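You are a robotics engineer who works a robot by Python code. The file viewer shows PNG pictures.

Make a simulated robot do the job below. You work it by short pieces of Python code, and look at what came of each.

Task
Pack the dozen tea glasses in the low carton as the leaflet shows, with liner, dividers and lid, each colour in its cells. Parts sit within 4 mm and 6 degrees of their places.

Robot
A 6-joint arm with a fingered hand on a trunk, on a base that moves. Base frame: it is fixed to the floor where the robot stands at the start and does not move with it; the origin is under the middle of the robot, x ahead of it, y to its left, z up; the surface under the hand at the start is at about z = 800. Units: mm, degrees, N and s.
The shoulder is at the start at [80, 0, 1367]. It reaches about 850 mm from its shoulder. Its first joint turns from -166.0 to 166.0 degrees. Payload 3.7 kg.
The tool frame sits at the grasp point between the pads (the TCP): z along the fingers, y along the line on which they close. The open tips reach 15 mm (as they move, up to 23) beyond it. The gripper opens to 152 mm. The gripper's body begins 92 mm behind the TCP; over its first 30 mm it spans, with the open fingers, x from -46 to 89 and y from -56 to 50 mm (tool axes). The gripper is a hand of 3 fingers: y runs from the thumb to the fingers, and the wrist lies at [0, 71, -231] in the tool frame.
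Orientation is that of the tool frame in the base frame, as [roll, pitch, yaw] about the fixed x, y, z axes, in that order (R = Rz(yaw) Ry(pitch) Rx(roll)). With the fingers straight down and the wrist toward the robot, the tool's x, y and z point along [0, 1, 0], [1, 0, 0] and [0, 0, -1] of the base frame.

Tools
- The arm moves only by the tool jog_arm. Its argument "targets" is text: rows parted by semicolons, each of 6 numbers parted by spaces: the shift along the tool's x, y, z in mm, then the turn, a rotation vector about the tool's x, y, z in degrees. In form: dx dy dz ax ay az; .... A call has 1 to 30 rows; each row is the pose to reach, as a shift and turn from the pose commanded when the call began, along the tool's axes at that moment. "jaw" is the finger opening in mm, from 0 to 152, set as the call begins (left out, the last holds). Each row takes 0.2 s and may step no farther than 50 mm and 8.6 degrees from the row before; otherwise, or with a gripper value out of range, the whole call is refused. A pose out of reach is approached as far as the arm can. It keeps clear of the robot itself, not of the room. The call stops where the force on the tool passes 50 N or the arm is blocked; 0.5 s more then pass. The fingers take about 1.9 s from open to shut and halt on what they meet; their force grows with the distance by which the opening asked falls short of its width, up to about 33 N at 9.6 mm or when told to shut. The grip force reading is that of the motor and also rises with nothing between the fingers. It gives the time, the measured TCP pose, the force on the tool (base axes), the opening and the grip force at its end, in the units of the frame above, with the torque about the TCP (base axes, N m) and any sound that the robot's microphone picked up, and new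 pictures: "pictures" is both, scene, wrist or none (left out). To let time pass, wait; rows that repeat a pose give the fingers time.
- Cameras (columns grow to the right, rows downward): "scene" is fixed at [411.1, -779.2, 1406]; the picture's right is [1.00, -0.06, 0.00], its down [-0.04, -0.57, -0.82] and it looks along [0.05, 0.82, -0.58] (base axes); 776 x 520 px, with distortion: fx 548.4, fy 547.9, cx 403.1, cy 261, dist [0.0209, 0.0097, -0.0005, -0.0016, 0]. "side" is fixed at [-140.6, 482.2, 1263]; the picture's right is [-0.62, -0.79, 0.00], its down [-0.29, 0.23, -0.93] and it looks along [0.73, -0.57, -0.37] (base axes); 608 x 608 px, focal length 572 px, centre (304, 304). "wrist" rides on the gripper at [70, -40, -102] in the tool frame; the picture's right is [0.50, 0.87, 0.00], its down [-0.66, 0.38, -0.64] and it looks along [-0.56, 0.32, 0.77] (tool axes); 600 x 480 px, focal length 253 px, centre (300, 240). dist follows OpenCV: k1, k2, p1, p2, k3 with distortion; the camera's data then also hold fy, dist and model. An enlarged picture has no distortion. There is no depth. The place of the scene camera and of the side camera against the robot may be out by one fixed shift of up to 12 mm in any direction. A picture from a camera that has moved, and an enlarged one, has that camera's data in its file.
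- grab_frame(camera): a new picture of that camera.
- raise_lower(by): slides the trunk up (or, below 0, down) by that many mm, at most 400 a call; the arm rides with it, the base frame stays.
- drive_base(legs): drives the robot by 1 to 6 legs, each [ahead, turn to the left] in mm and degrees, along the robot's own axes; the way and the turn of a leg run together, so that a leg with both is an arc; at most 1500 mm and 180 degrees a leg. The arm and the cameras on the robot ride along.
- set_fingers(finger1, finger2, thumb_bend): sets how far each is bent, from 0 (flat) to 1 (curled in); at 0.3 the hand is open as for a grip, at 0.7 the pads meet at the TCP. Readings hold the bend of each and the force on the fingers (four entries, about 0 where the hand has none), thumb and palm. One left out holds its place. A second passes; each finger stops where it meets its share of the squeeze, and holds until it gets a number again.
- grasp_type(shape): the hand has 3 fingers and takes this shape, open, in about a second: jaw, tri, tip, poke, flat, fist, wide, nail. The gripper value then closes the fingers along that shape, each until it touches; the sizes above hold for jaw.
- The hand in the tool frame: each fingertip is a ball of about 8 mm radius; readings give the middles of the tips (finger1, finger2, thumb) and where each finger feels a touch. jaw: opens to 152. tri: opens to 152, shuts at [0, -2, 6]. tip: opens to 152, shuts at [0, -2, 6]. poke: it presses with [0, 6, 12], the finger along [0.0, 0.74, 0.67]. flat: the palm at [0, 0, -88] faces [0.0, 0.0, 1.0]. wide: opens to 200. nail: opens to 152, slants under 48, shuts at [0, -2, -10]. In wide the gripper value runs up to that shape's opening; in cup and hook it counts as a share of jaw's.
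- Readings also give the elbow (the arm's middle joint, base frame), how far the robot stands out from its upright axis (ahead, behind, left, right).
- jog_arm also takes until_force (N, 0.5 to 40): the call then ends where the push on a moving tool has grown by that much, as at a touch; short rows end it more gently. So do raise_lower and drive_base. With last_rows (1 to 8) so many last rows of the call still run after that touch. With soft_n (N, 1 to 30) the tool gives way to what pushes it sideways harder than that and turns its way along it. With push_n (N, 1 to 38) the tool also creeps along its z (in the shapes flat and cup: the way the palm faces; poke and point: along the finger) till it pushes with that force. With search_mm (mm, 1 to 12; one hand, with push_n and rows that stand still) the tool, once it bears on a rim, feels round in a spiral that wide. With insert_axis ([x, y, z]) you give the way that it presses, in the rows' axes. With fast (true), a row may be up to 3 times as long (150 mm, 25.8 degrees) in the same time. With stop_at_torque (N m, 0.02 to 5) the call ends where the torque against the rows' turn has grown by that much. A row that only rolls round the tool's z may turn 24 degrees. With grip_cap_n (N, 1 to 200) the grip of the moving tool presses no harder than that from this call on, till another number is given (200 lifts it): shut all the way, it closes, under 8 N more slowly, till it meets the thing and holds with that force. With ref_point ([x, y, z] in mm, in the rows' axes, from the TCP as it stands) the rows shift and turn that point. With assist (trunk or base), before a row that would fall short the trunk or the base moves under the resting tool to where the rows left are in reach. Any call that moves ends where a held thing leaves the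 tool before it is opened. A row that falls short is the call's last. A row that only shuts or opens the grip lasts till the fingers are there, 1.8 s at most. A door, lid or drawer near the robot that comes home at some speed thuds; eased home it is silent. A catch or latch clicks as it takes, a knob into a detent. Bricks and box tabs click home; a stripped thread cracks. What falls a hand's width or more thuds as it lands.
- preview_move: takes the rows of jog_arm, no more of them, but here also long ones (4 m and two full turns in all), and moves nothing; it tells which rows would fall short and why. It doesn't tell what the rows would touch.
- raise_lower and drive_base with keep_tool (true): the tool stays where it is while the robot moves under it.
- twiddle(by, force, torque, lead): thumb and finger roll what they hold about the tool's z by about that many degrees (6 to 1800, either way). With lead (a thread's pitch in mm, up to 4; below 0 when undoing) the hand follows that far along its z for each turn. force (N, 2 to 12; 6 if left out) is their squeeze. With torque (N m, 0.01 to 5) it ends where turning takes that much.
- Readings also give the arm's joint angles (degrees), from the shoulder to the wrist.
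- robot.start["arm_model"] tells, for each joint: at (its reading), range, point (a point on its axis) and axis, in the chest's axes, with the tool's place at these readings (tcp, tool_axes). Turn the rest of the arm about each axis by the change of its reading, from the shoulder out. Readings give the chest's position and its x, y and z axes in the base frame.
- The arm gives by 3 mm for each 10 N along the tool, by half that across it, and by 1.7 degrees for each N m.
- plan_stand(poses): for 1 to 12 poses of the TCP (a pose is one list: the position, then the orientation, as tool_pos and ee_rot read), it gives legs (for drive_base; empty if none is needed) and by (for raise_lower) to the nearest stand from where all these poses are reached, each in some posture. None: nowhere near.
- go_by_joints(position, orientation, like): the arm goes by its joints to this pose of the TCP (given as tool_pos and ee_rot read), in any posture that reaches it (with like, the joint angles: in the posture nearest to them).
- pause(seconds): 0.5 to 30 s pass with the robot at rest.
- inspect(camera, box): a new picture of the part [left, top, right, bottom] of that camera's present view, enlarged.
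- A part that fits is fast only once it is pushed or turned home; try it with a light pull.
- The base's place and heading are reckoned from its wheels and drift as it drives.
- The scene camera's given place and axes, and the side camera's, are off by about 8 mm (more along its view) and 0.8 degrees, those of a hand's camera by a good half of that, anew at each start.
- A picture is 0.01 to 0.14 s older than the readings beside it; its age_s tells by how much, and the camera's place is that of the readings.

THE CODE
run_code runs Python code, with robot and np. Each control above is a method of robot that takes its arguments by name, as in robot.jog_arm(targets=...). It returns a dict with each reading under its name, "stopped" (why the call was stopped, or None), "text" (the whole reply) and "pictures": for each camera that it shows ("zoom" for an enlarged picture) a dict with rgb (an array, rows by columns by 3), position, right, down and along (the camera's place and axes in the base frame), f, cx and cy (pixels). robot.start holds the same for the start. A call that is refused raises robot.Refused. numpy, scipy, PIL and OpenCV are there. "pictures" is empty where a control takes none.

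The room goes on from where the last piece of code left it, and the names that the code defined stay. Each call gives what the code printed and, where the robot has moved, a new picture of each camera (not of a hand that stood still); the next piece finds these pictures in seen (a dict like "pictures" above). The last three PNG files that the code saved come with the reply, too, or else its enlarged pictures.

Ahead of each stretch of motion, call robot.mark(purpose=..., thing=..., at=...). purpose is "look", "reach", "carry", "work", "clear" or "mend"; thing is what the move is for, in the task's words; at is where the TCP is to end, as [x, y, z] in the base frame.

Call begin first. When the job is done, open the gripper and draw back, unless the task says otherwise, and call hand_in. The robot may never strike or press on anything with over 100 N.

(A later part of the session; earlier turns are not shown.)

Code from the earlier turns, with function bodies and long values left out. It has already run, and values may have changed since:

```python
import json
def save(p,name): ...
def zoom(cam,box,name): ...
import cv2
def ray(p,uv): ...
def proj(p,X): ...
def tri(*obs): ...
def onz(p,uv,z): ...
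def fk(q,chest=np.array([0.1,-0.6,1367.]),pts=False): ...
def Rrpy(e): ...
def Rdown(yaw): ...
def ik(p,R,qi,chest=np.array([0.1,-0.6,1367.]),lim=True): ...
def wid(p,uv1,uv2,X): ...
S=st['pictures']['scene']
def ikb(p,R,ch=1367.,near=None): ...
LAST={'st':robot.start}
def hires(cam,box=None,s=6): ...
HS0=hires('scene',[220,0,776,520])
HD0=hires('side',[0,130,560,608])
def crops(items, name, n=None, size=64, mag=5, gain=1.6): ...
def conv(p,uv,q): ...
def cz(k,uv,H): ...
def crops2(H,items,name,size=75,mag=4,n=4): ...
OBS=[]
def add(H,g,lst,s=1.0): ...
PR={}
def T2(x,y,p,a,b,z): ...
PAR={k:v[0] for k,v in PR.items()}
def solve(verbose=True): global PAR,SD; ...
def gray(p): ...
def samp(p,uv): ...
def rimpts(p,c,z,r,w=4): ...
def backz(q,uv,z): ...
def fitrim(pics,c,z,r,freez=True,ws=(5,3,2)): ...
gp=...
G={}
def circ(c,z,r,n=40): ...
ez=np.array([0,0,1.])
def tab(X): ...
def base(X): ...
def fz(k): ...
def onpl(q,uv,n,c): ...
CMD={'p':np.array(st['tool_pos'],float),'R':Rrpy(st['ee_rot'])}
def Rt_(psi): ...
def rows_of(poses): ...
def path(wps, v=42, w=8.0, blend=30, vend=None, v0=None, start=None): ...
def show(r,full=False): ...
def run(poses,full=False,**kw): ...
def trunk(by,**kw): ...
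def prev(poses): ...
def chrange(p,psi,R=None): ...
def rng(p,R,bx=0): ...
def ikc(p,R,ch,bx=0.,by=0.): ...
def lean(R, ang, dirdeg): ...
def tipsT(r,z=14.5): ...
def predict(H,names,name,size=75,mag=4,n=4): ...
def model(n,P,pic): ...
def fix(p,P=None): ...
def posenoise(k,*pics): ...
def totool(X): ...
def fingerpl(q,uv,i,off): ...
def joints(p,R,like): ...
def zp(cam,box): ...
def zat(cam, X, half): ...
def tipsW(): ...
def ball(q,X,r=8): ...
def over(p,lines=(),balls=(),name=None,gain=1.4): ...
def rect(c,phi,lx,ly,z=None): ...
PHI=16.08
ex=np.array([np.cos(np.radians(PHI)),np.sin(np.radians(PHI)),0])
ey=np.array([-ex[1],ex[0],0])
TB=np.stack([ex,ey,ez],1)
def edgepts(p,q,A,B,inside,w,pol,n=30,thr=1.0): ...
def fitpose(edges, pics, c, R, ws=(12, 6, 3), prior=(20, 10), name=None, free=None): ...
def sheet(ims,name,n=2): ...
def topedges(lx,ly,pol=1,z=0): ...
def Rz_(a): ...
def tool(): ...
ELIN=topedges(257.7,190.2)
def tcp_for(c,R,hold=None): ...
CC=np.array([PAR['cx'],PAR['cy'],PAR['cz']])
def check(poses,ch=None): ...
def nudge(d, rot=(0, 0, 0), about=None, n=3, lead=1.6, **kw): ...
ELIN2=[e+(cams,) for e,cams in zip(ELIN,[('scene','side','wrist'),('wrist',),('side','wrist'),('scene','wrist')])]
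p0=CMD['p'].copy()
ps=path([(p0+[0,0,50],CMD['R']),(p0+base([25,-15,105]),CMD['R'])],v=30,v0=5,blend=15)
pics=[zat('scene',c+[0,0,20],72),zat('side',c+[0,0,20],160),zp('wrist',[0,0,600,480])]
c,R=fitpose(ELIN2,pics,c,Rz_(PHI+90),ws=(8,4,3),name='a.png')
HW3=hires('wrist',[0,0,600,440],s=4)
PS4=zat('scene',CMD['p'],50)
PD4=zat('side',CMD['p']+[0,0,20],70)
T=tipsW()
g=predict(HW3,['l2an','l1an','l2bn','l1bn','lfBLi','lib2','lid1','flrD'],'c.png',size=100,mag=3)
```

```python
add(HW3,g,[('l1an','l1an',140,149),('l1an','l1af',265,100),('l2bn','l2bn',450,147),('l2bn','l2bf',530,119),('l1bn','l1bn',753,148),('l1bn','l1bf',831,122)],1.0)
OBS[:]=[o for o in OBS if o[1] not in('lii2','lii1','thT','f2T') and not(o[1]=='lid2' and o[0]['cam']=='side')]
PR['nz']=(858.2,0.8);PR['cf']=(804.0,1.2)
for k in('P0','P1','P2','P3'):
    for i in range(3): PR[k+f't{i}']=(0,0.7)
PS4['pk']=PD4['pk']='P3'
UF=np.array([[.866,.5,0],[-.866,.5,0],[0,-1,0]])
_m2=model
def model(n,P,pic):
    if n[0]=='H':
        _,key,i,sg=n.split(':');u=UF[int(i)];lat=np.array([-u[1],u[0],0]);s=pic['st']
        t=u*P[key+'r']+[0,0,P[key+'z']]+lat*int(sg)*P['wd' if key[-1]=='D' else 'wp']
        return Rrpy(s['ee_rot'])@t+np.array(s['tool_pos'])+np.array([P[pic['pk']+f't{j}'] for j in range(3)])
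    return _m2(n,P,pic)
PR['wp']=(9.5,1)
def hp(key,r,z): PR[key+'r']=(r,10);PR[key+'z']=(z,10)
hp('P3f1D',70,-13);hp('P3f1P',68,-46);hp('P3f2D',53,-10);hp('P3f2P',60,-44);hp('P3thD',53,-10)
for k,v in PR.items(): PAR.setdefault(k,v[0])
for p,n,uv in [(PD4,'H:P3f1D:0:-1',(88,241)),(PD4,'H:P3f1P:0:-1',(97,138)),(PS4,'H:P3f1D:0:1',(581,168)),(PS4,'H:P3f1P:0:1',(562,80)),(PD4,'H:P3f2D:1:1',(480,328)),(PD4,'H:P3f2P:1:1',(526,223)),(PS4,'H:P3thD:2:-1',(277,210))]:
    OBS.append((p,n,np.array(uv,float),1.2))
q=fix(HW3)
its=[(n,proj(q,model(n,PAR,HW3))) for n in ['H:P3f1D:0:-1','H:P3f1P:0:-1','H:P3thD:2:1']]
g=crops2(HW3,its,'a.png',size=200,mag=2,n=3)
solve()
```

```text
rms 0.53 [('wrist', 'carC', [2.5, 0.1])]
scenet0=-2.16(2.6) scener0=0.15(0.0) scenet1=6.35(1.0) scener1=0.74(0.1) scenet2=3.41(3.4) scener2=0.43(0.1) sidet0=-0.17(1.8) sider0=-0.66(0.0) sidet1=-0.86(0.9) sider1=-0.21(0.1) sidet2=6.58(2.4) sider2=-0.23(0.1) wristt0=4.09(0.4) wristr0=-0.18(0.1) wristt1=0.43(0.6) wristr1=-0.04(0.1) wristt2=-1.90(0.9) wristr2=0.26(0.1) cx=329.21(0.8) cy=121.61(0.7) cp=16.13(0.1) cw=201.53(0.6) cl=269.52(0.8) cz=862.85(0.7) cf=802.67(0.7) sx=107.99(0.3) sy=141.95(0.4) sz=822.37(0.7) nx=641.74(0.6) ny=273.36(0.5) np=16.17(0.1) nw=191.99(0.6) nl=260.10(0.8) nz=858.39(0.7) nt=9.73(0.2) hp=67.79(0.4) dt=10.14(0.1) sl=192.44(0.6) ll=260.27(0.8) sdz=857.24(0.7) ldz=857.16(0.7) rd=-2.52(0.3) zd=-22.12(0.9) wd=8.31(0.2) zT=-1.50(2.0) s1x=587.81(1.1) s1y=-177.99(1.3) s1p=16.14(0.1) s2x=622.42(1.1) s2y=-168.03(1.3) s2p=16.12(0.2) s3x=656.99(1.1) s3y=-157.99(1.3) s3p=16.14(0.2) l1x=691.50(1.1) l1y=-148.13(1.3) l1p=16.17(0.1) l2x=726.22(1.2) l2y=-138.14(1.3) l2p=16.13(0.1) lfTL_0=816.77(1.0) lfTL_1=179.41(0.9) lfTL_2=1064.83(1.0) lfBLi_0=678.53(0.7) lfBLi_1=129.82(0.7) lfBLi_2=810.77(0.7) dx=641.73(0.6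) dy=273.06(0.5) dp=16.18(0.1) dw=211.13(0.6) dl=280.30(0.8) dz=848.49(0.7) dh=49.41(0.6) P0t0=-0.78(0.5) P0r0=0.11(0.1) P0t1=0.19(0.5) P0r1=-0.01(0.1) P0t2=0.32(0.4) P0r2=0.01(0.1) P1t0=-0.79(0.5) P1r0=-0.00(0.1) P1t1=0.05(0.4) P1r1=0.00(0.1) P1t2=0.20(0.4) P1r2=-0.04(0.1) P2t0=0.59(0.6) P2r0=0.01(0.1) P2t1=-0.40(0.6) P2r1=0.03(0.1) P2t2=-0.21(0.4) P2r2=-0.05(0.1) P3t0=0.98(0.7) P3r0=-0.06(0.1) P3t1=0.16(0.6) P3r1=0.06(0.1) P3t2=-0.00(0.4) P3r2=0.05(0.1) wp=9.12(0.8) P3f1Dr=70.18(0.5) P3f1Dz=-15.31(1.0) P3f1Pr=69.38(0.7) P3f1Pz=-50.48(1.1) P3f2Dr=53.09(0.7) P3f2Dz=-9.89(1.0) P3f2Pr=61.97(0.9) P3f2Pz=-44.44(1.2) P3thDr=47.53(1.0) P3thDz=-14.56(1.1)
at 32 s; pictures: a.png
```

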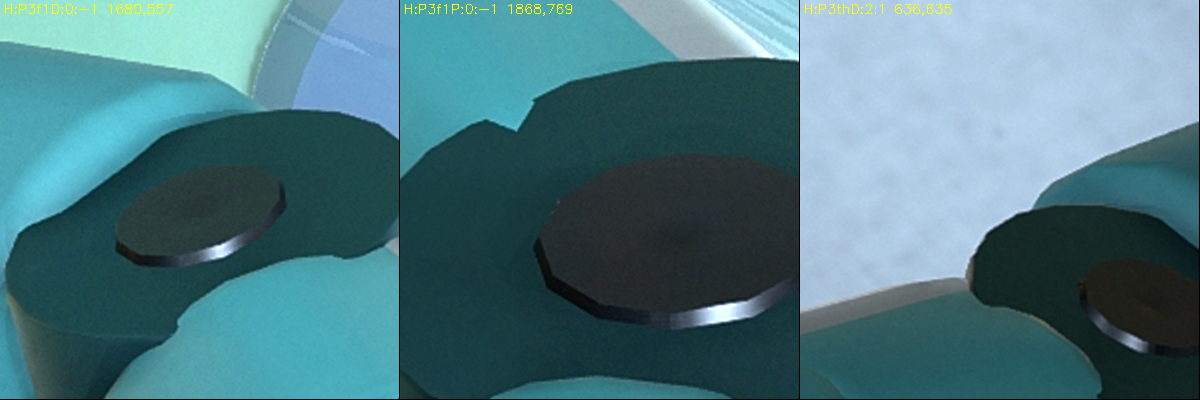

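```python
add(HW3,g,[('H:P3f1D:0:-1','H:P3f1D:0:-1',198,210),('H:P3f1P:0:-1','H:P3f1P:0:-1',679,238),('H:P3thD:2:1','H:P3thD:2:1',1151,304)],2.5)
solve()
def setframe():
    global PHI,ex,ey,TB,CC
    PHI=PAR['cp'];ex=np.array([np.cos(np.radians(PHI)),np.sin(np.radians(PHI)),0]);ey=np.array([-ex[1],ex[0],0]);TB=np.stack([ex,ey,ez],1);CC=np.array([PAR['cx'],PAR['cy'],PAR['cz']])
setframe();print(PHI,tab(CC))
DV={k:np.array([PAR[k+'x'],PAR[k+'y'],PAR[k[0]+'dz']]) for k in('s1','s2','s3','l1','l2')}
for k,v in DV.items(): print(k,tab(v))
# face-on views of l1's and s1's near faces from the scene picture
def ortho(H,o,a,b,ra,rb,s=4):
    A,B=np.meshgrid(np.arange(ra[0],ra[1],1/s),np.arange(rb[0],rb[1],1/s));X=o+A[...,None]*a+B[...,None]*b
    uv=proj(fix(H),X).astype(np.float32);im=cv2.remap(H['rgb'],uv[...,0],uv[...,1],cv2.INTER_CUBIC)
    return (im.astype(np.float32)*1.5).clip(0,255).astype(np.uint8)
ims=[ortho(HD0,DV['l2']-5*ex,-ey,-ez,(-140,140),(-10,60)),ortho(HD0,DV['s1']-5*ex,-ey,-ez,(-140,140),(-10,60)),ortho(HS0,DV['l1'],-ey,-ex,(-140,140),(-50,50))]
sheet(ims,'a.png',n=1)
pl1=DV['l1']+base([-4.5,34,0])
pa=pl1+[0,0,152];Rl=Rt_(-150)
print(rng(tab(pl1)+[0,0,2],Rl))
qb,e=ik(pa,Rl,[10,55,0,35,-27,-60,-130],np.array([0.1,-0.6,1472]));print(qb,e)
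qa=np.array(LAST['st']['joint angles'])
for s_ in np.linspace(0,1,9):
    p,R,P=fk(qa+(qb-qa)*s_,np.array([0.1,-0.6,1472]),pts=True);print(tab(p),'cam',tab(p+R@[70,-40,-102]),'tips',(np.array(LAST['st']['fingertips'])@R.T+p)[:,2].min().round())
```

```text
rms 0.57 [('wrist', 'carC', [2.9, 0.3]), ('scene', 'H:P3thD:2:-1', [3.1, -0.2])]
scenet0=-2.28(2.3) scener0=0.15(0.0) scenet1=6.17(1.0) scener1=0.75(0.1) scenet2=3.42(3.3) scener2=0.43(0.1) sidet0=-0.21(1.6) sider0=-0.66(0.0) sidet1=-0.87(0.9) sider1=-0.21(0.1) sidet2=6.41(2.3) sider2=-0.22(0.1) wristt0=4.06(0.3) wristr0=-0.19(0.1) wristt1=0.23(0.6) wristr1=-0.04(0.1) wristt2=-2.04(0.9) wristr2=0.27(0.1) cx=329.18(0.8) cy=121.75(0.6) cp=16.13(0.1) cw=201.56(0.6) cl=269.51(0.8) cz=862.85(0.7) cf=802.69(0.7) sx=108.01(0.3) sy=141.94(0.4) sz=822.38(0.7) nx=641.78(0.5) ny=273.47(0.5) np=16.16(0.1) nw=192.00(0.6) nl=260.15(0.7) nz=858.40(0.7) nt=9.71(0.2) hp=67.80(0.4) dt=10.14(0.1) sl=192.44(0.6) ll=260.29(0.8) sdz=857.26(0.7) ldz=857.18(0.7) rd=-2.44(0.3) zd=-22.12(0.9) wd=8.42(0.2) zT=-1.50(2.0) s1x=587.78(1.0) s1y=-177.91(1.3) s1p=16.13(0.1) s2x=622.40(1.0) s2y=-167.94(1.3) s2p=16.11(0.1) s3x=656.97(1.0) s3y=-157.92(1.2) s3p=16.13(0.1) l1x=691.47(1.0) l1y=-148.05(1.2) l1p=16.17(0.1) l2x=726.21(1.1) l2y=-138.08(1.2) l2p=16.12(0.1) lfTL_0=816.82(1.0) lfTL_1=179.46(0.8) lfTL_2=1064.88(0.9) lfBLi_0=678.56(0.7) lfBLi_1=129.90(0.6) lfBLi_2=810.76(0.7) dx=641.75(0.5) dy=273.19(0.5) dp=16.17(0.1) dw=211.14(0.6) dl=280.40(0.8) dz=848.44(0.7) dh=49.29(0.6) P0t0=-0.63(0.5) P0r0=0.11(0.1) P0t1=0.21(0.5) P0r1=-0.00(0.1) P0t2=0.37(0.4) P0r2=0.01(0.1) P1t0=-0.69(0.5) P1r0=0.01(0.1) P1t1=-0.03(0.4) P1r1=0.00(0.1) P1t2=0.23(0.4) P1r2=-0.04(0.1) P2t0=0.44(0.6) P2r0=0.02(0.1) P2t1=-0.30(0.6) P2r1=0.02(0.1) P2t2=-0.18(0.4) P2r2=-0.05(0.1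) P3t0=0.90(0.6) P3r0=-0.08(0.1) P3t1=0.13(0.5) P3r1=0.06(0.1) P3t2=-0.12(0.4) P3r2=0.06(0.1) wp=8.88(0.7) P3f1Dr=70.13(0.4) P3f1Dz=-15.72(0.9) P3f1Pr=69.52(0.5) P3f1Pz=-50.69(1.1) P3f2Dr=52.86(0.6) P3f2Dz=-10.13(1.0) P3f2Pr=61.97(0.8) P3f2Pz=-44.42(1.1) P3thDr=45.07(0.4) P3thDz=-15.50(1.0)
16.126411797006455 [350.   25.5 862.9]
s1 [ 515.2 -334.2  857.3]
s2 [ 551.3 -334.2  857.3]
s3 [ 587.3 -334.2  857.3]
l1 [ 623.1 -334.3  857.2]
l2 [ 659.3 -334.4  857.2]
(1054, 1339, -129)
[   7.    52.5    0.    33.8  -27.9  -55.7 -133.5] 2.023111698205536e-13
[386.   12.7 921.9] cam [ 406.4   85.8 1027.4] tips 912.0
[474.2 -11.8 923.6] cam [ 448.4   66.6 1024.1] tips 907.0
[547.8 -37.8 936.6] cam [ 479.    37.7 1017. ] tips 912.0
[603.  -62.6 953.3] cam [ 500.5   -3.7 1007.5] tips 923.0
[638.3 -87.9 966.9] cam [ 515.7  -59.9 1000.1] tips 935.0
[ 654.3 -119.1  974.3] cam [ 527.7 -130.8 1001.7] tips 945.0
[ 653.2 -162.9  978.3] cam [ 539.9 -211.9 1019.3] tips 956.0
[ 639.1 -223.6  986.6] cam [ 555.8 -295.  1056.3] tips 973.0
[ 618.6 -300.3 1009.2] cam [ 578.  -369.9 1111.2] tips 1003.0
at 32 s; pictures: a.png
```

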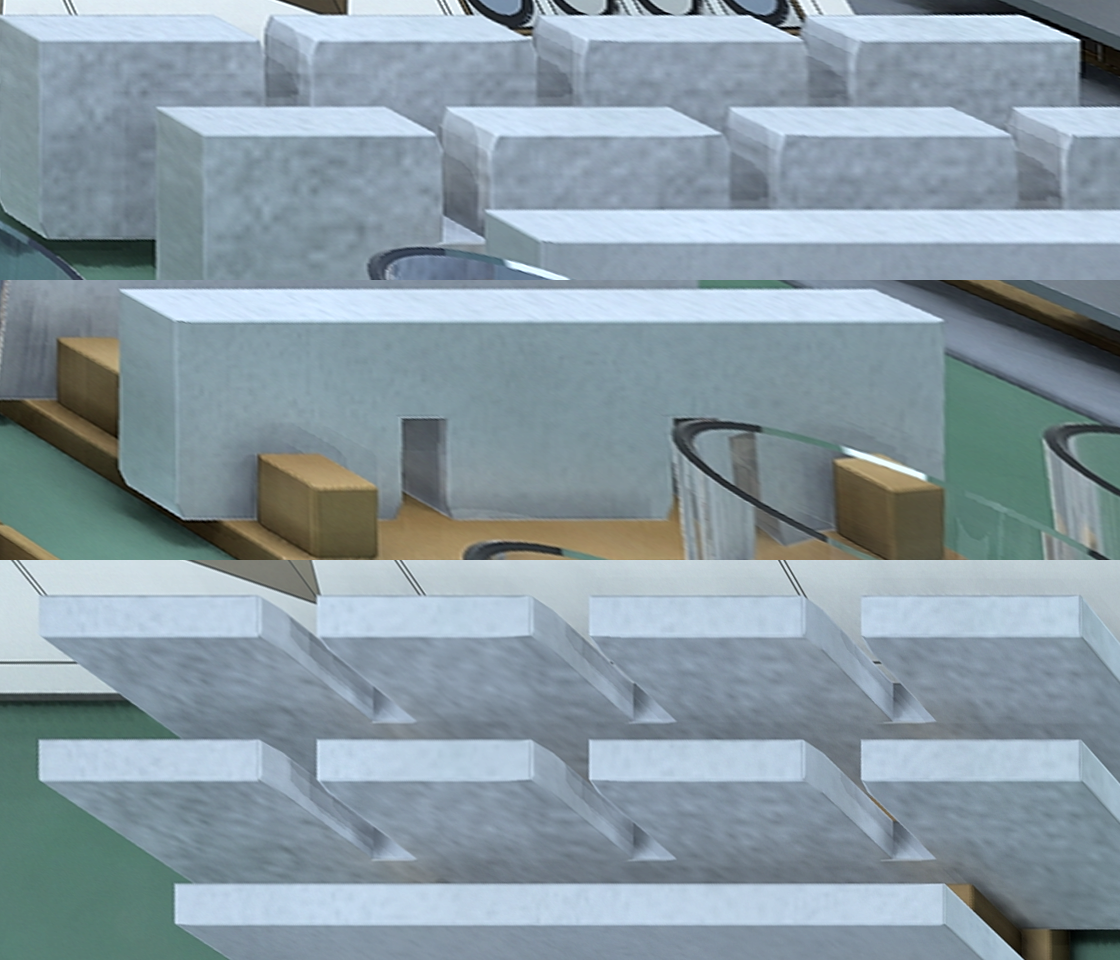

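```python
for k,uv in gp.items():
    x,e,n=fitrim([HS0,HD0],onz(fix(S),uv,871.2),871.2,25.6,freez=False);G[k]=x
Rl=Rt_(-150)
pl1=DV['l1']+base([4.3,34,2])
robot.mark(purpose='reach',thing='long divider',at=[float(v) for v in pl1])
ch=LAST['st']['chest position'][2]
pa=pl1+[0,0,200]
qb,e=ik(pa,Rl,[10,55,0,35,-27,-60,-130],np.array([0.1,-0.6,ch]));print(qb,e,rng(tab(pl1),Rl))
qa=np.array(LAST['st']['joint angles'])
print([tab(fk(qa+(qb-qa)*s_,np.array([0.1,-0.6,ch]))[0]).round().tolist() for s_ in np.linspace(0,1,7)])
r=joints(pa,Rl,qb)
if not r['stopped']:
    r=trunk(1322-r['chest position'][2])
    ps=path([(pl1+[0,0,20],Rl)],v=8,v0=4,vend=3)
    if check(ps): r=run(ps,jaw=22,grip_cap_n=12,full=True)
```

```text
[   6.6   53.4    0.    42.6  -25.5  -64.6 -138.2] 3.1527873033389547e-13 (1054, 1319, -131)
[[386.0, 13.0, 922.0], [502.0, -17.0, 936.0], [590.0, -47.0, 966.0], [642.0, -79.0, 993.0], [660.0, -124.0, 1010.0], [652.0, -197.0, 1024.0], [627.0, -300.0, 1059.0]]
t=36.0 stop=None tab=[ 626.8 -300.  1059.6] psi=-150.0 err=[-0.6  0.3  0.4] rerr=[-0.14, 0.04, -0.03] F=[ 0.1  0.8 -0.1] M=[-0.02, -0.01, 0.02] w=71.2 g=0.0 ch=1472.2 q=[6.6, 53.4, 0.0, 42.7, -25.5, -64.6, -138.4]
    bend [0.42, 0.55, 0.55] ff [0.1, 0.1, 0.0, 0.1, 0.1, 0.0] tips [[53.3, 31.3, 5.9], [-31.8, 18.5, 5.9], [-0.2, -37.3, 6.0]]
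t=38.4 stop=None tab=[ 627.7 -301.   909.6] psi=-150.1 err=[ 0.3 -0.7  0.6] rerr=[-0.14, 0.04, -0.13] F=[-0.1 -0.3 -0.1] M=[-0.02, -0.05, 0.0] w=71.2 g=0.1 ch=1321.7 q=[6.7, 53.4, 0.0, 42.7, -25.5, -64.7, -138.3]
rows 4 bad [] jump [] [[41, -63, -137, 1147], [39, -61, -136, 1148], [36, -59, -135, 1150], [34, -58, -134, 1152]] [34, -58, -134, 1152]
t=39.6 stop=None tab=[ 627.9 -301.7  877.2] psi=-150.0 err=[ 0.5 -1.4 -2. ] rerr=[-0.14, 0.04, -0.03] F=[-0.3  0.5  0.1] M=[-0.01, -0.01, 0.0] w=27.8 g=1.4 ch=1321.7 q=[6.7, 54.8, 0.0, 33.0, -27.6, -57.1, -134.2]
    {"joints allow a turn about the tool's z of": [10.0, -20.0]}
    bend [0.59, 0.64, 0.64] ff [0.1, 0.1, 0.1, 0.0, 0.1, 0.0] tips [[25.3, 14.0, 5.3], [-16.6, 10.5, 5.7], [-0.6, -19.0, 5.3]]
at 40 s; pictures: scene, wrist, side
```

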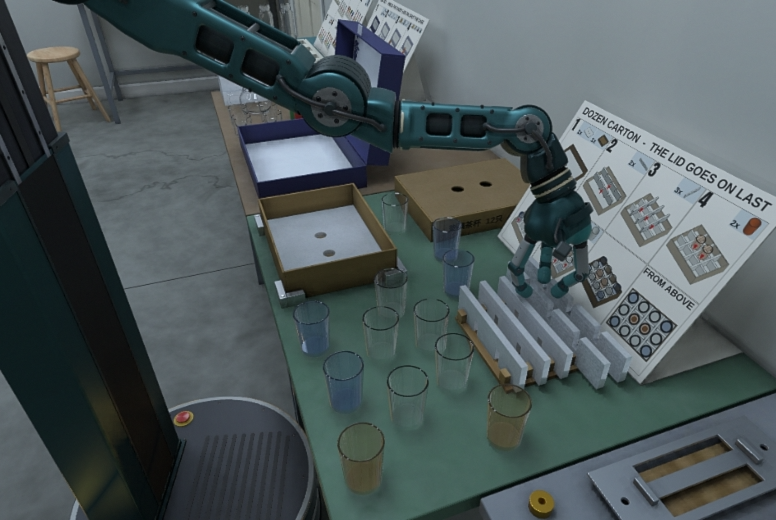

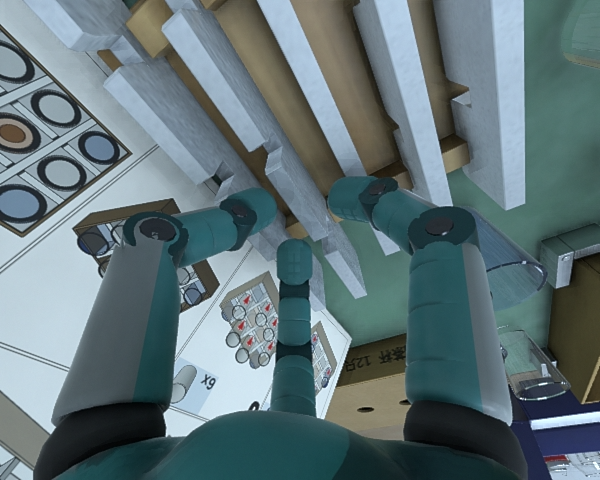

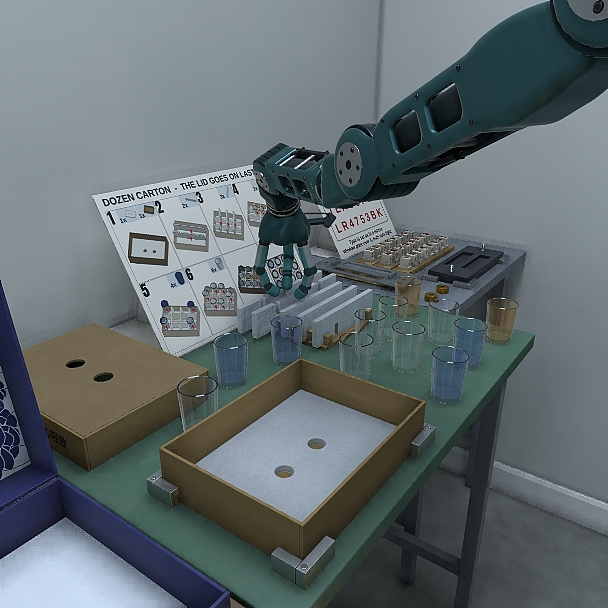

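```python
import re
def tipsnow():
    t=robot.preview_move(targets='0 0 0 0 0 0')['text'];return np.array(json.loads(t[t.index('[['):t.rindex(']]')+2]))
Tn=tipsnow();print(tab(Tn),tab(CMD['p']))
def divlines(c,R,L,H=50):
    top=np.array([[-5,-L/2,0],[5,-L/2,0],[5,L/2,0],[-5,L/2,0],[-5,-L/2,0]],float);return [top@R.T+c]
DL=sum([divlines(DV[k],Rz_(PHI),192.4 if k[0]=='s' else 260.3) for k in DV],[])
X=pl1+[0,0,10]
PS5,PD5,PW5=zat('scene',X,43),zat('side',X,50),zat('wrist',X,120)
sheet([over(p,DL,Tn) for p in(PS5,PD5,PW5)],'a.png')
HW4=hires('wrist',[90,0,540,380],s=4);posenoise('P4',HW4,PS5,PD5)
for i in range(3): PR[f'P4t{i}']=(0,0.7)
g=predict(HW4,['s1an','s1af','s2an','s3an','l1an','l1af','l2af','lfBLi'],'b.png',size=100,mag=3)
```

```text
[[ 598.9 -301.2  873. ]
 [ 637.4 -283.2  873. ]
 [ 637.2 -316.4  873. ]] [ 627.4 -300.3  879.2]
at 40 s; pictures: scene, wrist, side, a.png, b.png
```

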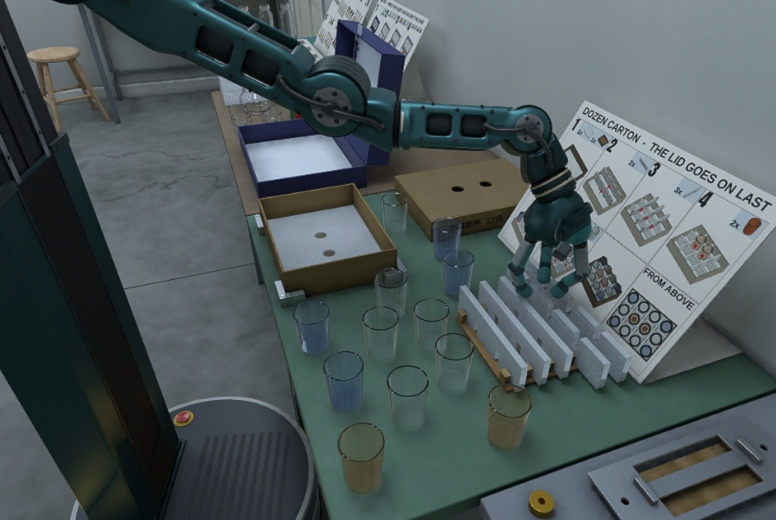

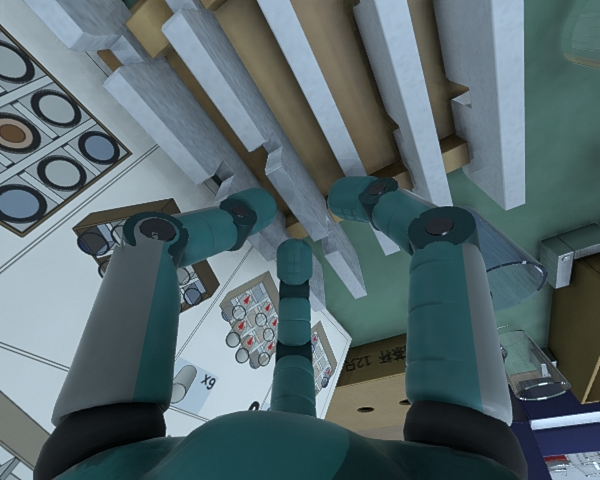

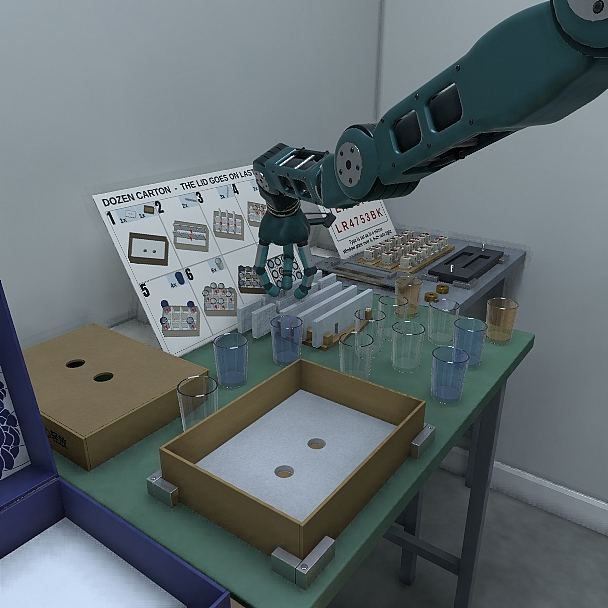

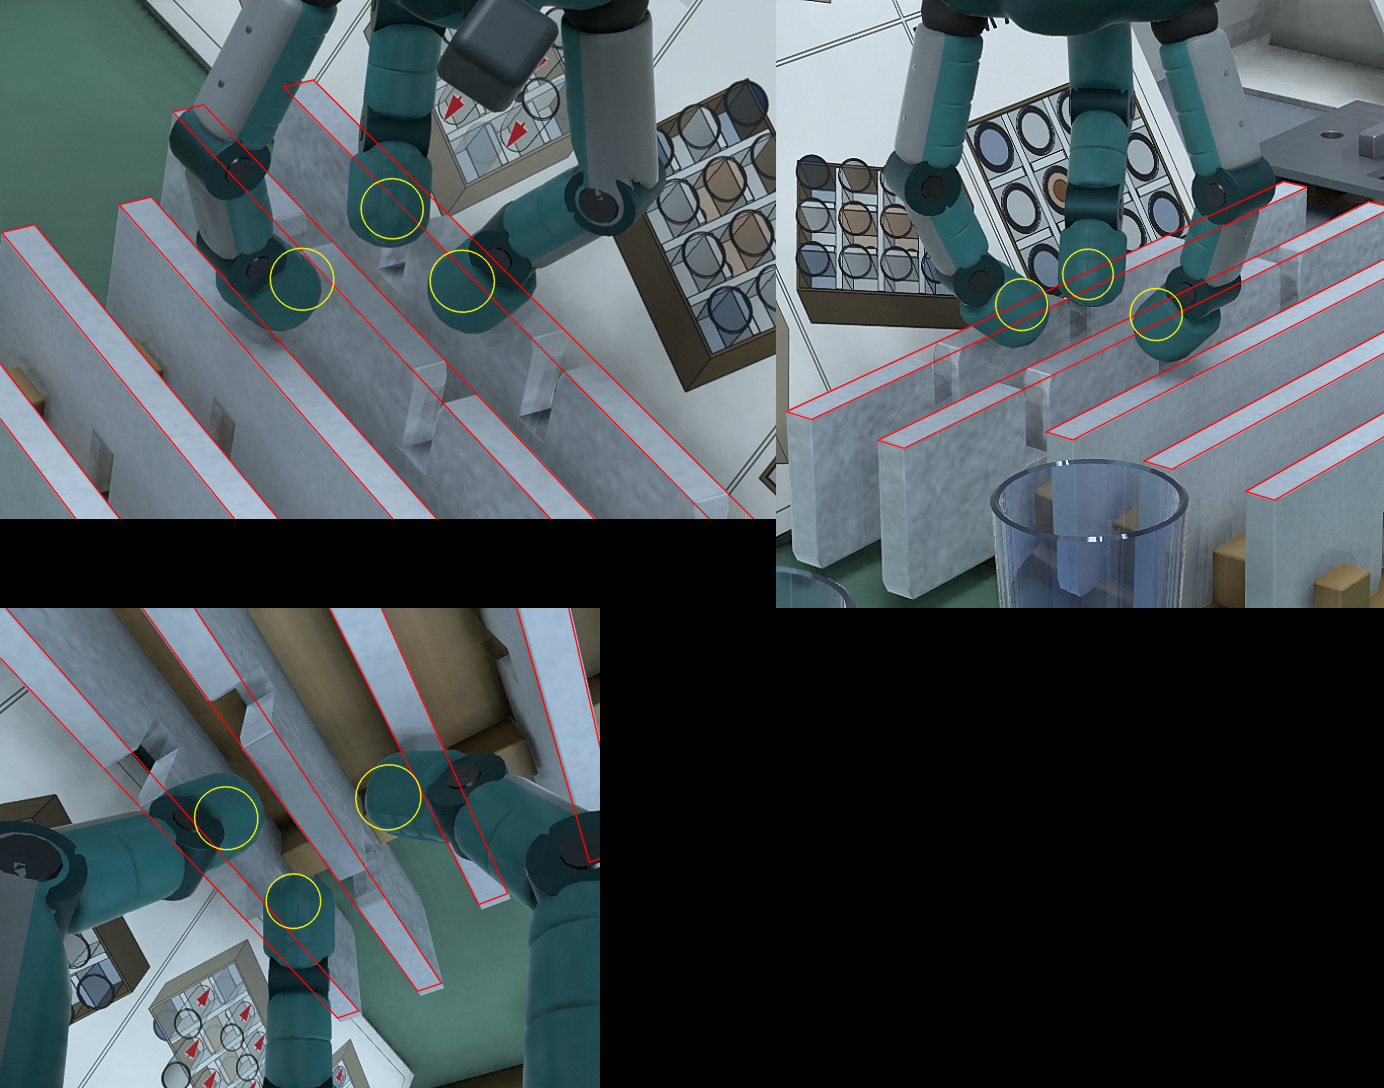

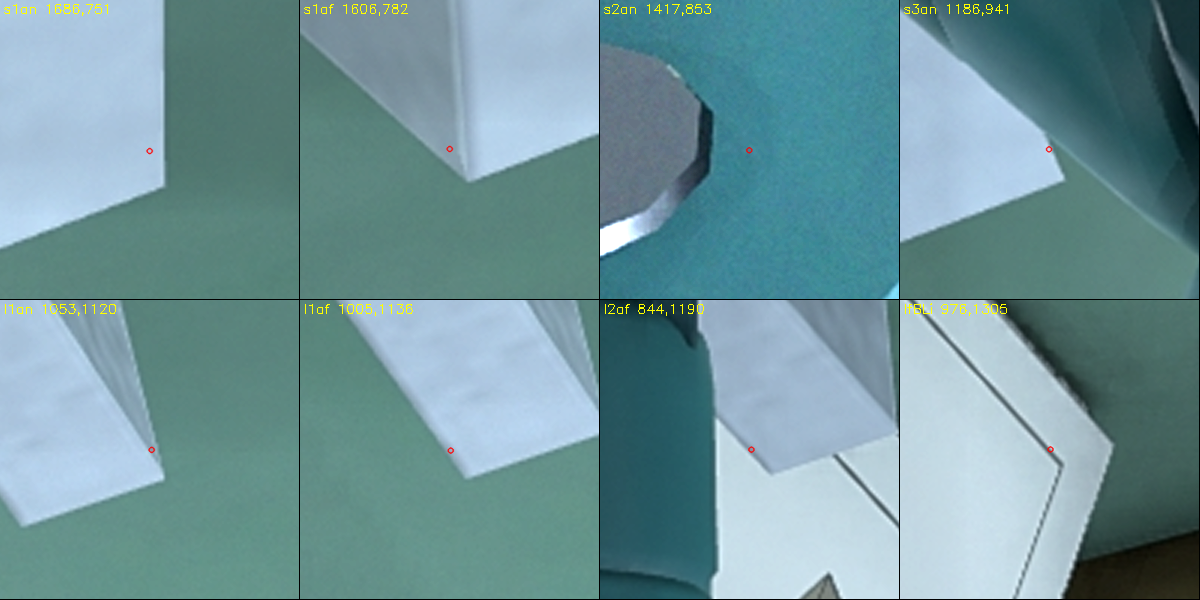

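```python
add(HW4,g,[('s1an','s1an',164,186),('s1af','s1af',469,182),('s3an','s3an',1065,181),('l1an','l1an',165,479),('l1af','l1af',467,479),('l2af','l2af',771,474),('l2af','l2an',1*896,431),('lfBLi','lfBLi',1062,464)],1.0)
solve(False);setframe()
print({k:round(v,2) for k,v in PAR.items() if k[0]=='P' and k[2]=='t' and len(k)==4 or k[:5]=='wrist' or k in('cw','cl','nw','nl','cz','cf','ldz')})
DV={k:np.array([PAR[k+'x'],PAR[k+'y'],PAR[k[0]+'dz']]) for k in('s1','s2','s3','l1','l2')}
print(PHI,tab(CC),[(k,tab(v).round(1).tolist()) for k,v in DV.items()])
r=show(robot.pause(seconds=0.6),True);print(tab(tipsW()))
```

```text
rms 0.57 [('wrist', 'carC', [2.9, 0.2]), ('scene', 'H:P3thD:2:-1', [3.1, -0.1])]
{'wristt0': np.float64(4.06), 'wristr0': np.float64(-0.19), 'wristt1': np.float64(-0.13), 'wristr1': np.float64(-0.04), 'wristt2': np.float64(-1.2), 'wristr2': np.float64(0.27), 'cw': np.float64(200.87), 'cl': np.float64(268.61), 'cz': np.float64(862.81), 'cf': np.float64(802.87), 'nw': np.float64(191.36), 'nl': np.float64(259.29), 'ldz': np.float64(857.21), 'P0t0': np.float64(-0.55), 'P0t1': np.float64(-0.0), 'P0t2': np.float64(0.37), 'P1t0': np.float64(-0.77), 'P1t1': np.float64(0.04), 'P1t2': np.float64(0.24), 'P2t0': np.float64(0.04), 'P2t1': np.float64(-0.17), 'P2t2': np.float64(-0.05), 'P3t0': np.float64(1.35), 'P3t1': np.float64(0.59), 'P3t2': np.float64(0.17), 'P4t0': np.float64(0.15), 'P4t1': np.float64(-0.41), 'P4t2': np.float64(-0.46)}
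16.141414611504928 [350.9  25.7 862.8] [('s1', [515.5, -332.8, 857.3]), ('s2', [551.4, -332.8, 857.3]), ('s3', [587.3, -332.8, 857.3]), ('l1', [623.0, -332.9, 857.2]), ('l2', [659.0, -333.0, 857.2])]
t=40.2 stop=None tab=[ 627.6 -301.8  877.3] psi=-150.0 err=[ 0.3 -1.3 -1.9] rerr=[-0.14, 0.04, -0.03] F=[-0.7  0.5 -0.4] M=[0.0, 0.0, 0.0] w=24.4 g=3.0 ch=1321.7 q=[6.7, 54.7, 0.0, 33.1, -27.6, -57.2, -134.2]
    {'mean force': [0.18, 0.25, -0.05]}
    bend [0.66, 0.68, 0.65] ff [0.1, 0.1, 0.0, 0.1, 0.1, 0.0] tips [[15.8, 9.5, 4.4], [-12.4, 6.3, 3.9], [-0.1, -14.9, 4.5]]
[[ 609.2 -301.5  872.9]
 [ 635.2 -290.1  873.4]
 [ 635.2 -314.7  872.8]]
at 40 s; pictures: scene, wrist, side
```

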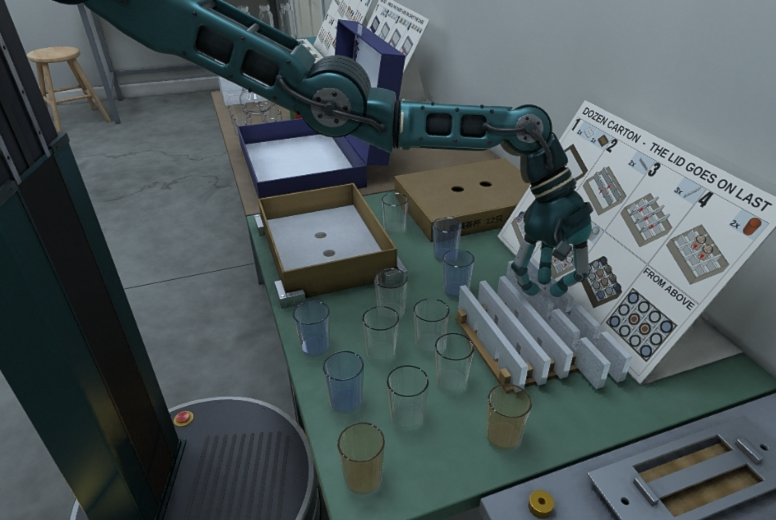

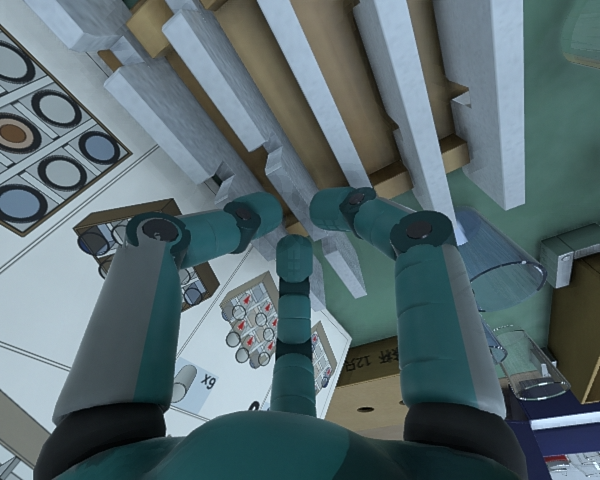

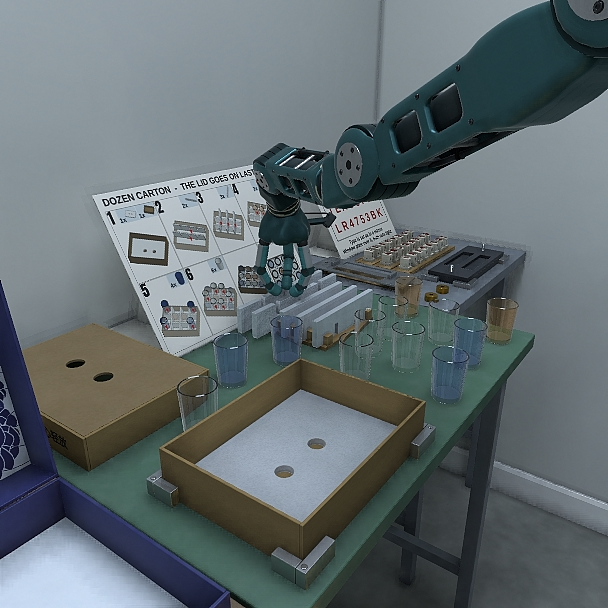

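```python
r=show(robot.set_fingers(finger2=0.625,thumb_bend=0.625),True);T=tipsW();print(tab(T))
X=pl1+[0,0,10]
PS5,PD5,PW5=zat('scene',X,43),zat('side',X,50),zat('wrist',X,100)
DL=sum([divlines(DV[k],Rz_(PHI),191.8 if k[0]=='s' else 259.4) for k in DV],[])
sheet([over(p,DL,T) for p in(PS5,PD5,PW5)],'a.png')
```

```text
t=41.1 stop=None tab=[ 627.6 -301.8  877.3] psi=-150.0 err=[ 0.3 -1.3 -1.9] rerr=[-0.14, 0.04, -0.03] F=[-1.2  0.   0.5] M=[0.01, -0.0, 0.03] w=20.3 g=0.1 ch=1321.7 q=[6.7, 54.7, 0.0, 33.1, -27.6, -57.2, -134.2]
    {'mean force': [-0.13, -0.17, -0.15]}
    bend [0.66, 0.62, 0.62] ff [0.0, 0.0, 0.0, 0.0, 0.1, 0.1] tips [[15.0, 9.5, 3.9], [-20.2, 11.8, 6.1], [-0.2, -22.9, 6.7]]
[[ 609.9 -301.1  873.4]
 [ 639.2 -281.5  871.1]
 [ 639.2 -321.5  870.6]]
at 41 s; pictures: scene, wrist, side, a.png
```

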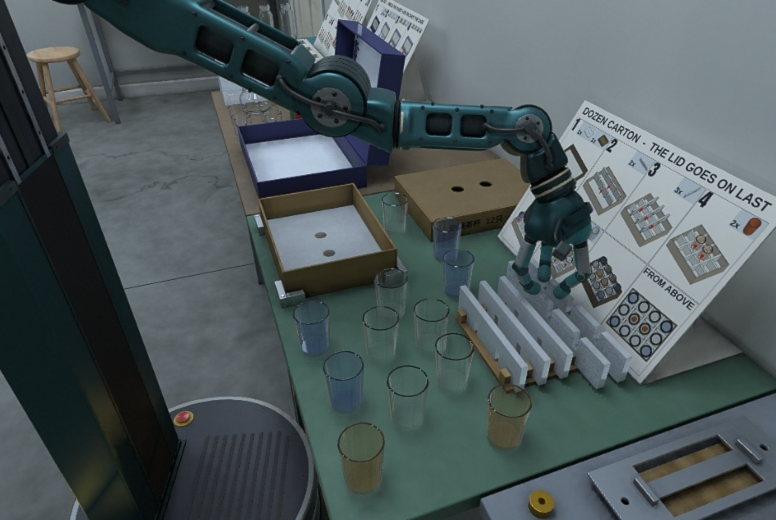

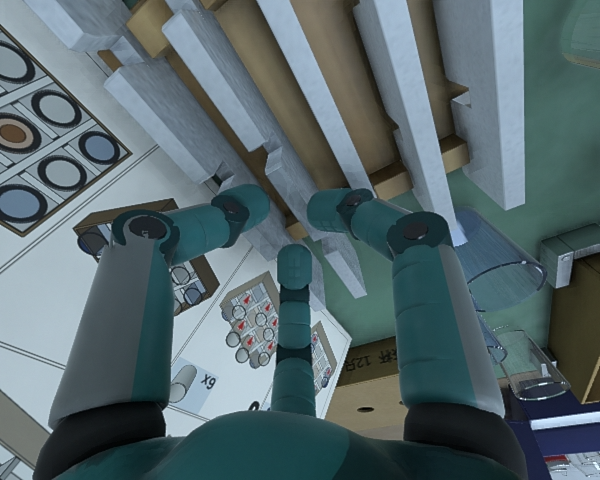

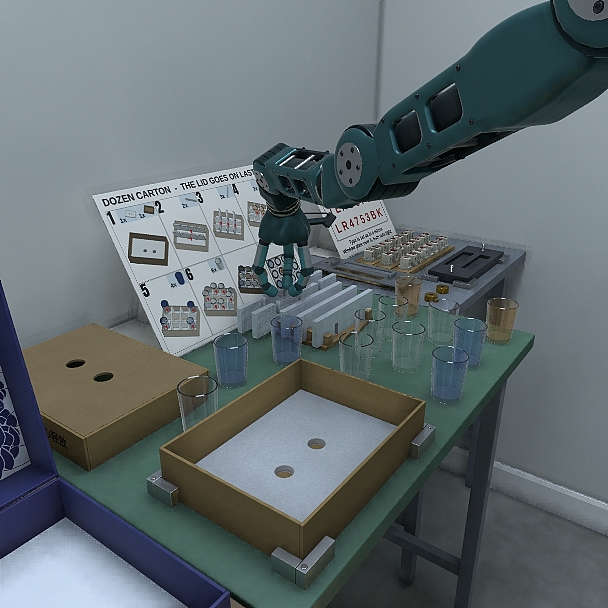

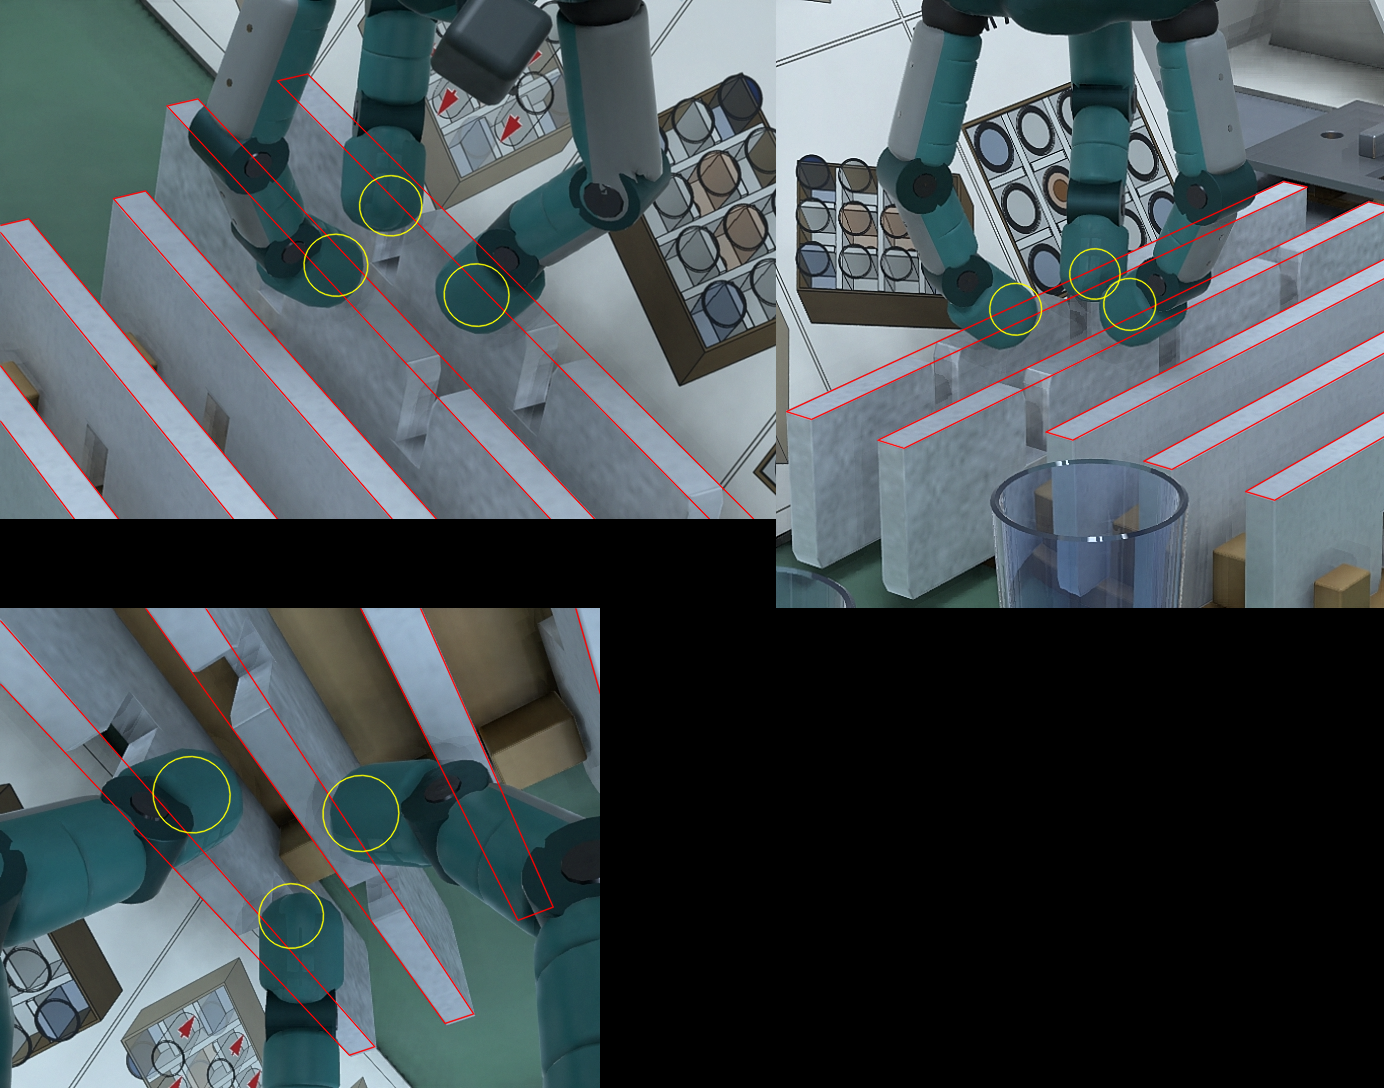

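```python
p0=CMD['p'].copy()
r=run([(p0+base([-0.7,2*min(1,z/8),-z]),CMD['R']) for z in (4,8,12,15,17.5,19.5,21)],until_force=2.5,full=True)
T=tipsW();print(tab(T))
PS5,PW5=zat('scene',pl1,43),zat('wrist',pl1,100)
sheet([over(p,DL,T) for p in(PS5,PW5)],'a.png')
```

```text
t=43.0 stop=None tab=[ 627.2 -297.7  857. ] psi=-150.0 err=[ 0.5  0.8 -1.2] rerr=[-0.14, 0.04, -0.03] F=[1.  0.1 0.2] M=[-0.04, 0.03, -0.01] w=19.7 g=0.3 ch=1321.7 q=[6.5, 56.2, 0.0, 25.4, -29.8, -51.9, -130.3]
    {'touch': [[31.9, 17.8, -0.4], None, None], "joints allow a turn about the tool's z of": [0.0, -20.0]}
    bend [0.66, 0.62, 0.62] ff [0.5, 0.0, 0.0, 0.0, 0.1, 0.1] tips [[15.3, 8.5, 3.9], [-20.2, 11.8, 6.1], [-0.2, -22.9, 6.7]]
[[ 609.7 -298.   853.1]
 [ 638.8 -277.4  850.8]
 [ 638.8 -317.4  850.3]]
at 43 s; pictures: scene, wrist, side, a.png
```

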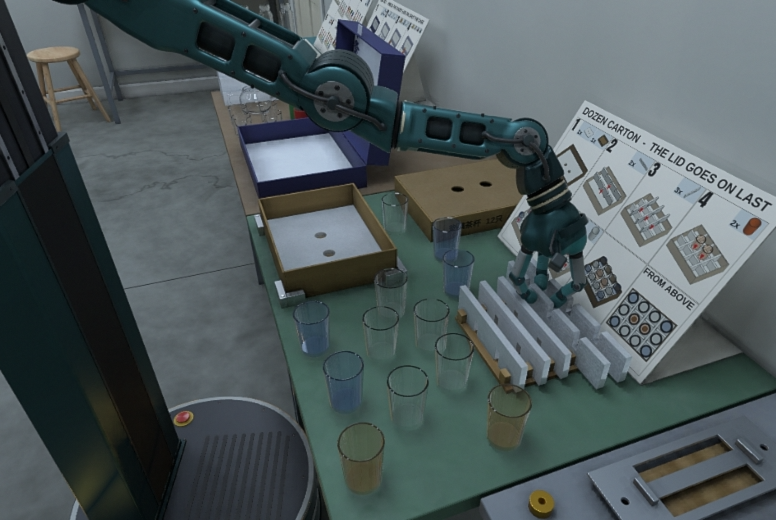

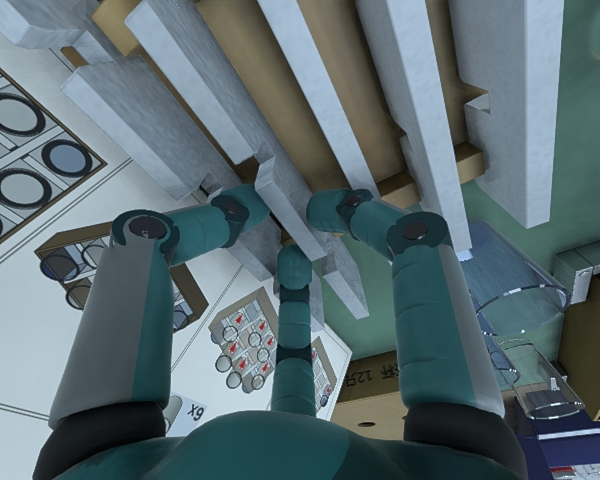

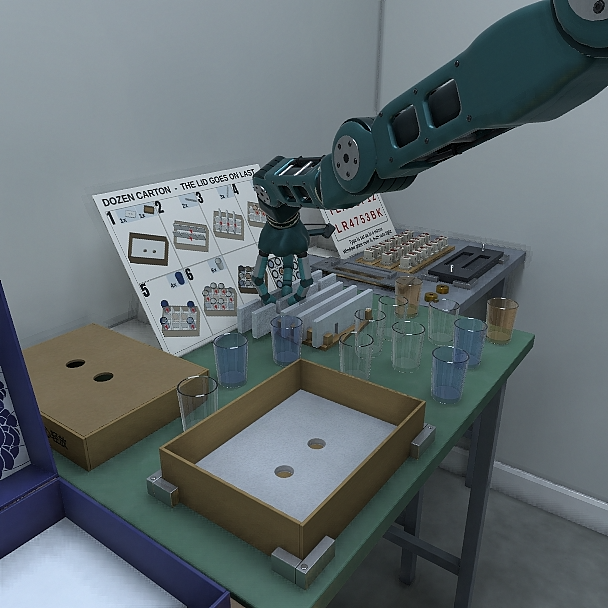

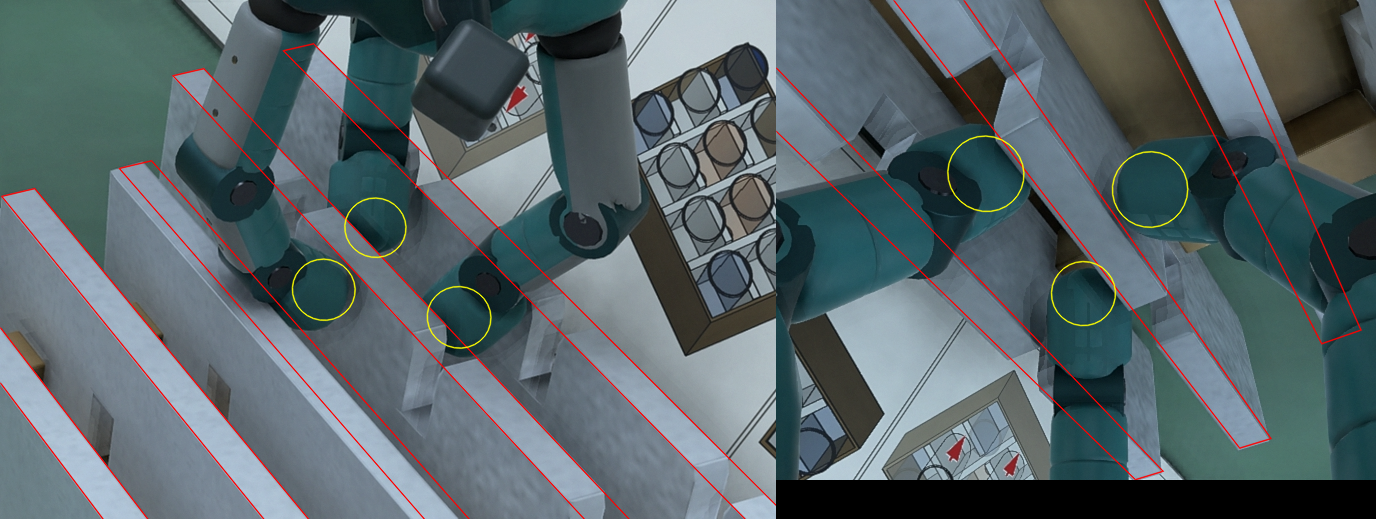

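```python
def grip(jaw,cap=None,n=1):
    kw={} if cap is None else dict(grip_cap_n=cap)
    return run([(CMD['p'].copy(),CMD['R'].copy())]*n,jaw=jaw,full=True,**kw)
r=grip(6,12)
T=tipsW();print(tab(T))
PS5,PW5=zat('scene',pl1,43),zat('wrist',pl1,100)
sheet([over(p,DL,T) for p in(PS5,PW5)],'a.png')
```

```text
t=43.9 stop=None tab=[ 627.2 -297.6  857.3] psi=-150.0 err=[ 0.5  0.9 -0.9] rerr=[-0.14, 0.04, -0.03] F=[-0.2 -0.4  0.6] M=[-0.02, 0.03, 0.02] w=12.4 g=11.8 ch=1321.7 q=[6.5, 56.2, 0.0, 25.5, -29.8, -52.0, -130.3]
    {'mean force': [0.22, -0.06, 0.72], 'touch': [[9.1, 5.1, 6.3], [-5.6, 9.9, 5.0], [5.3, -8.2, 5.5]], "joints allow a turn about the tool's z of": [0.0, -20.0]}
    bend [0.66, 0.68, 0.67] ff [9.0, 3.3, 0.1, 0.0, 4.1, 0.1] tips [[13.3, 8.1, 6.2], [-10.9, 6.6, 5.4], [-0.4, -11.7, 6.2]]
[[ 611.6 -297.2  851.1]
 [ 633.3 -286.4  851.9]
 [ 633.4 -307.5  851.1]]
at 44 s; pictures: scene, wrist, side, a.png
```

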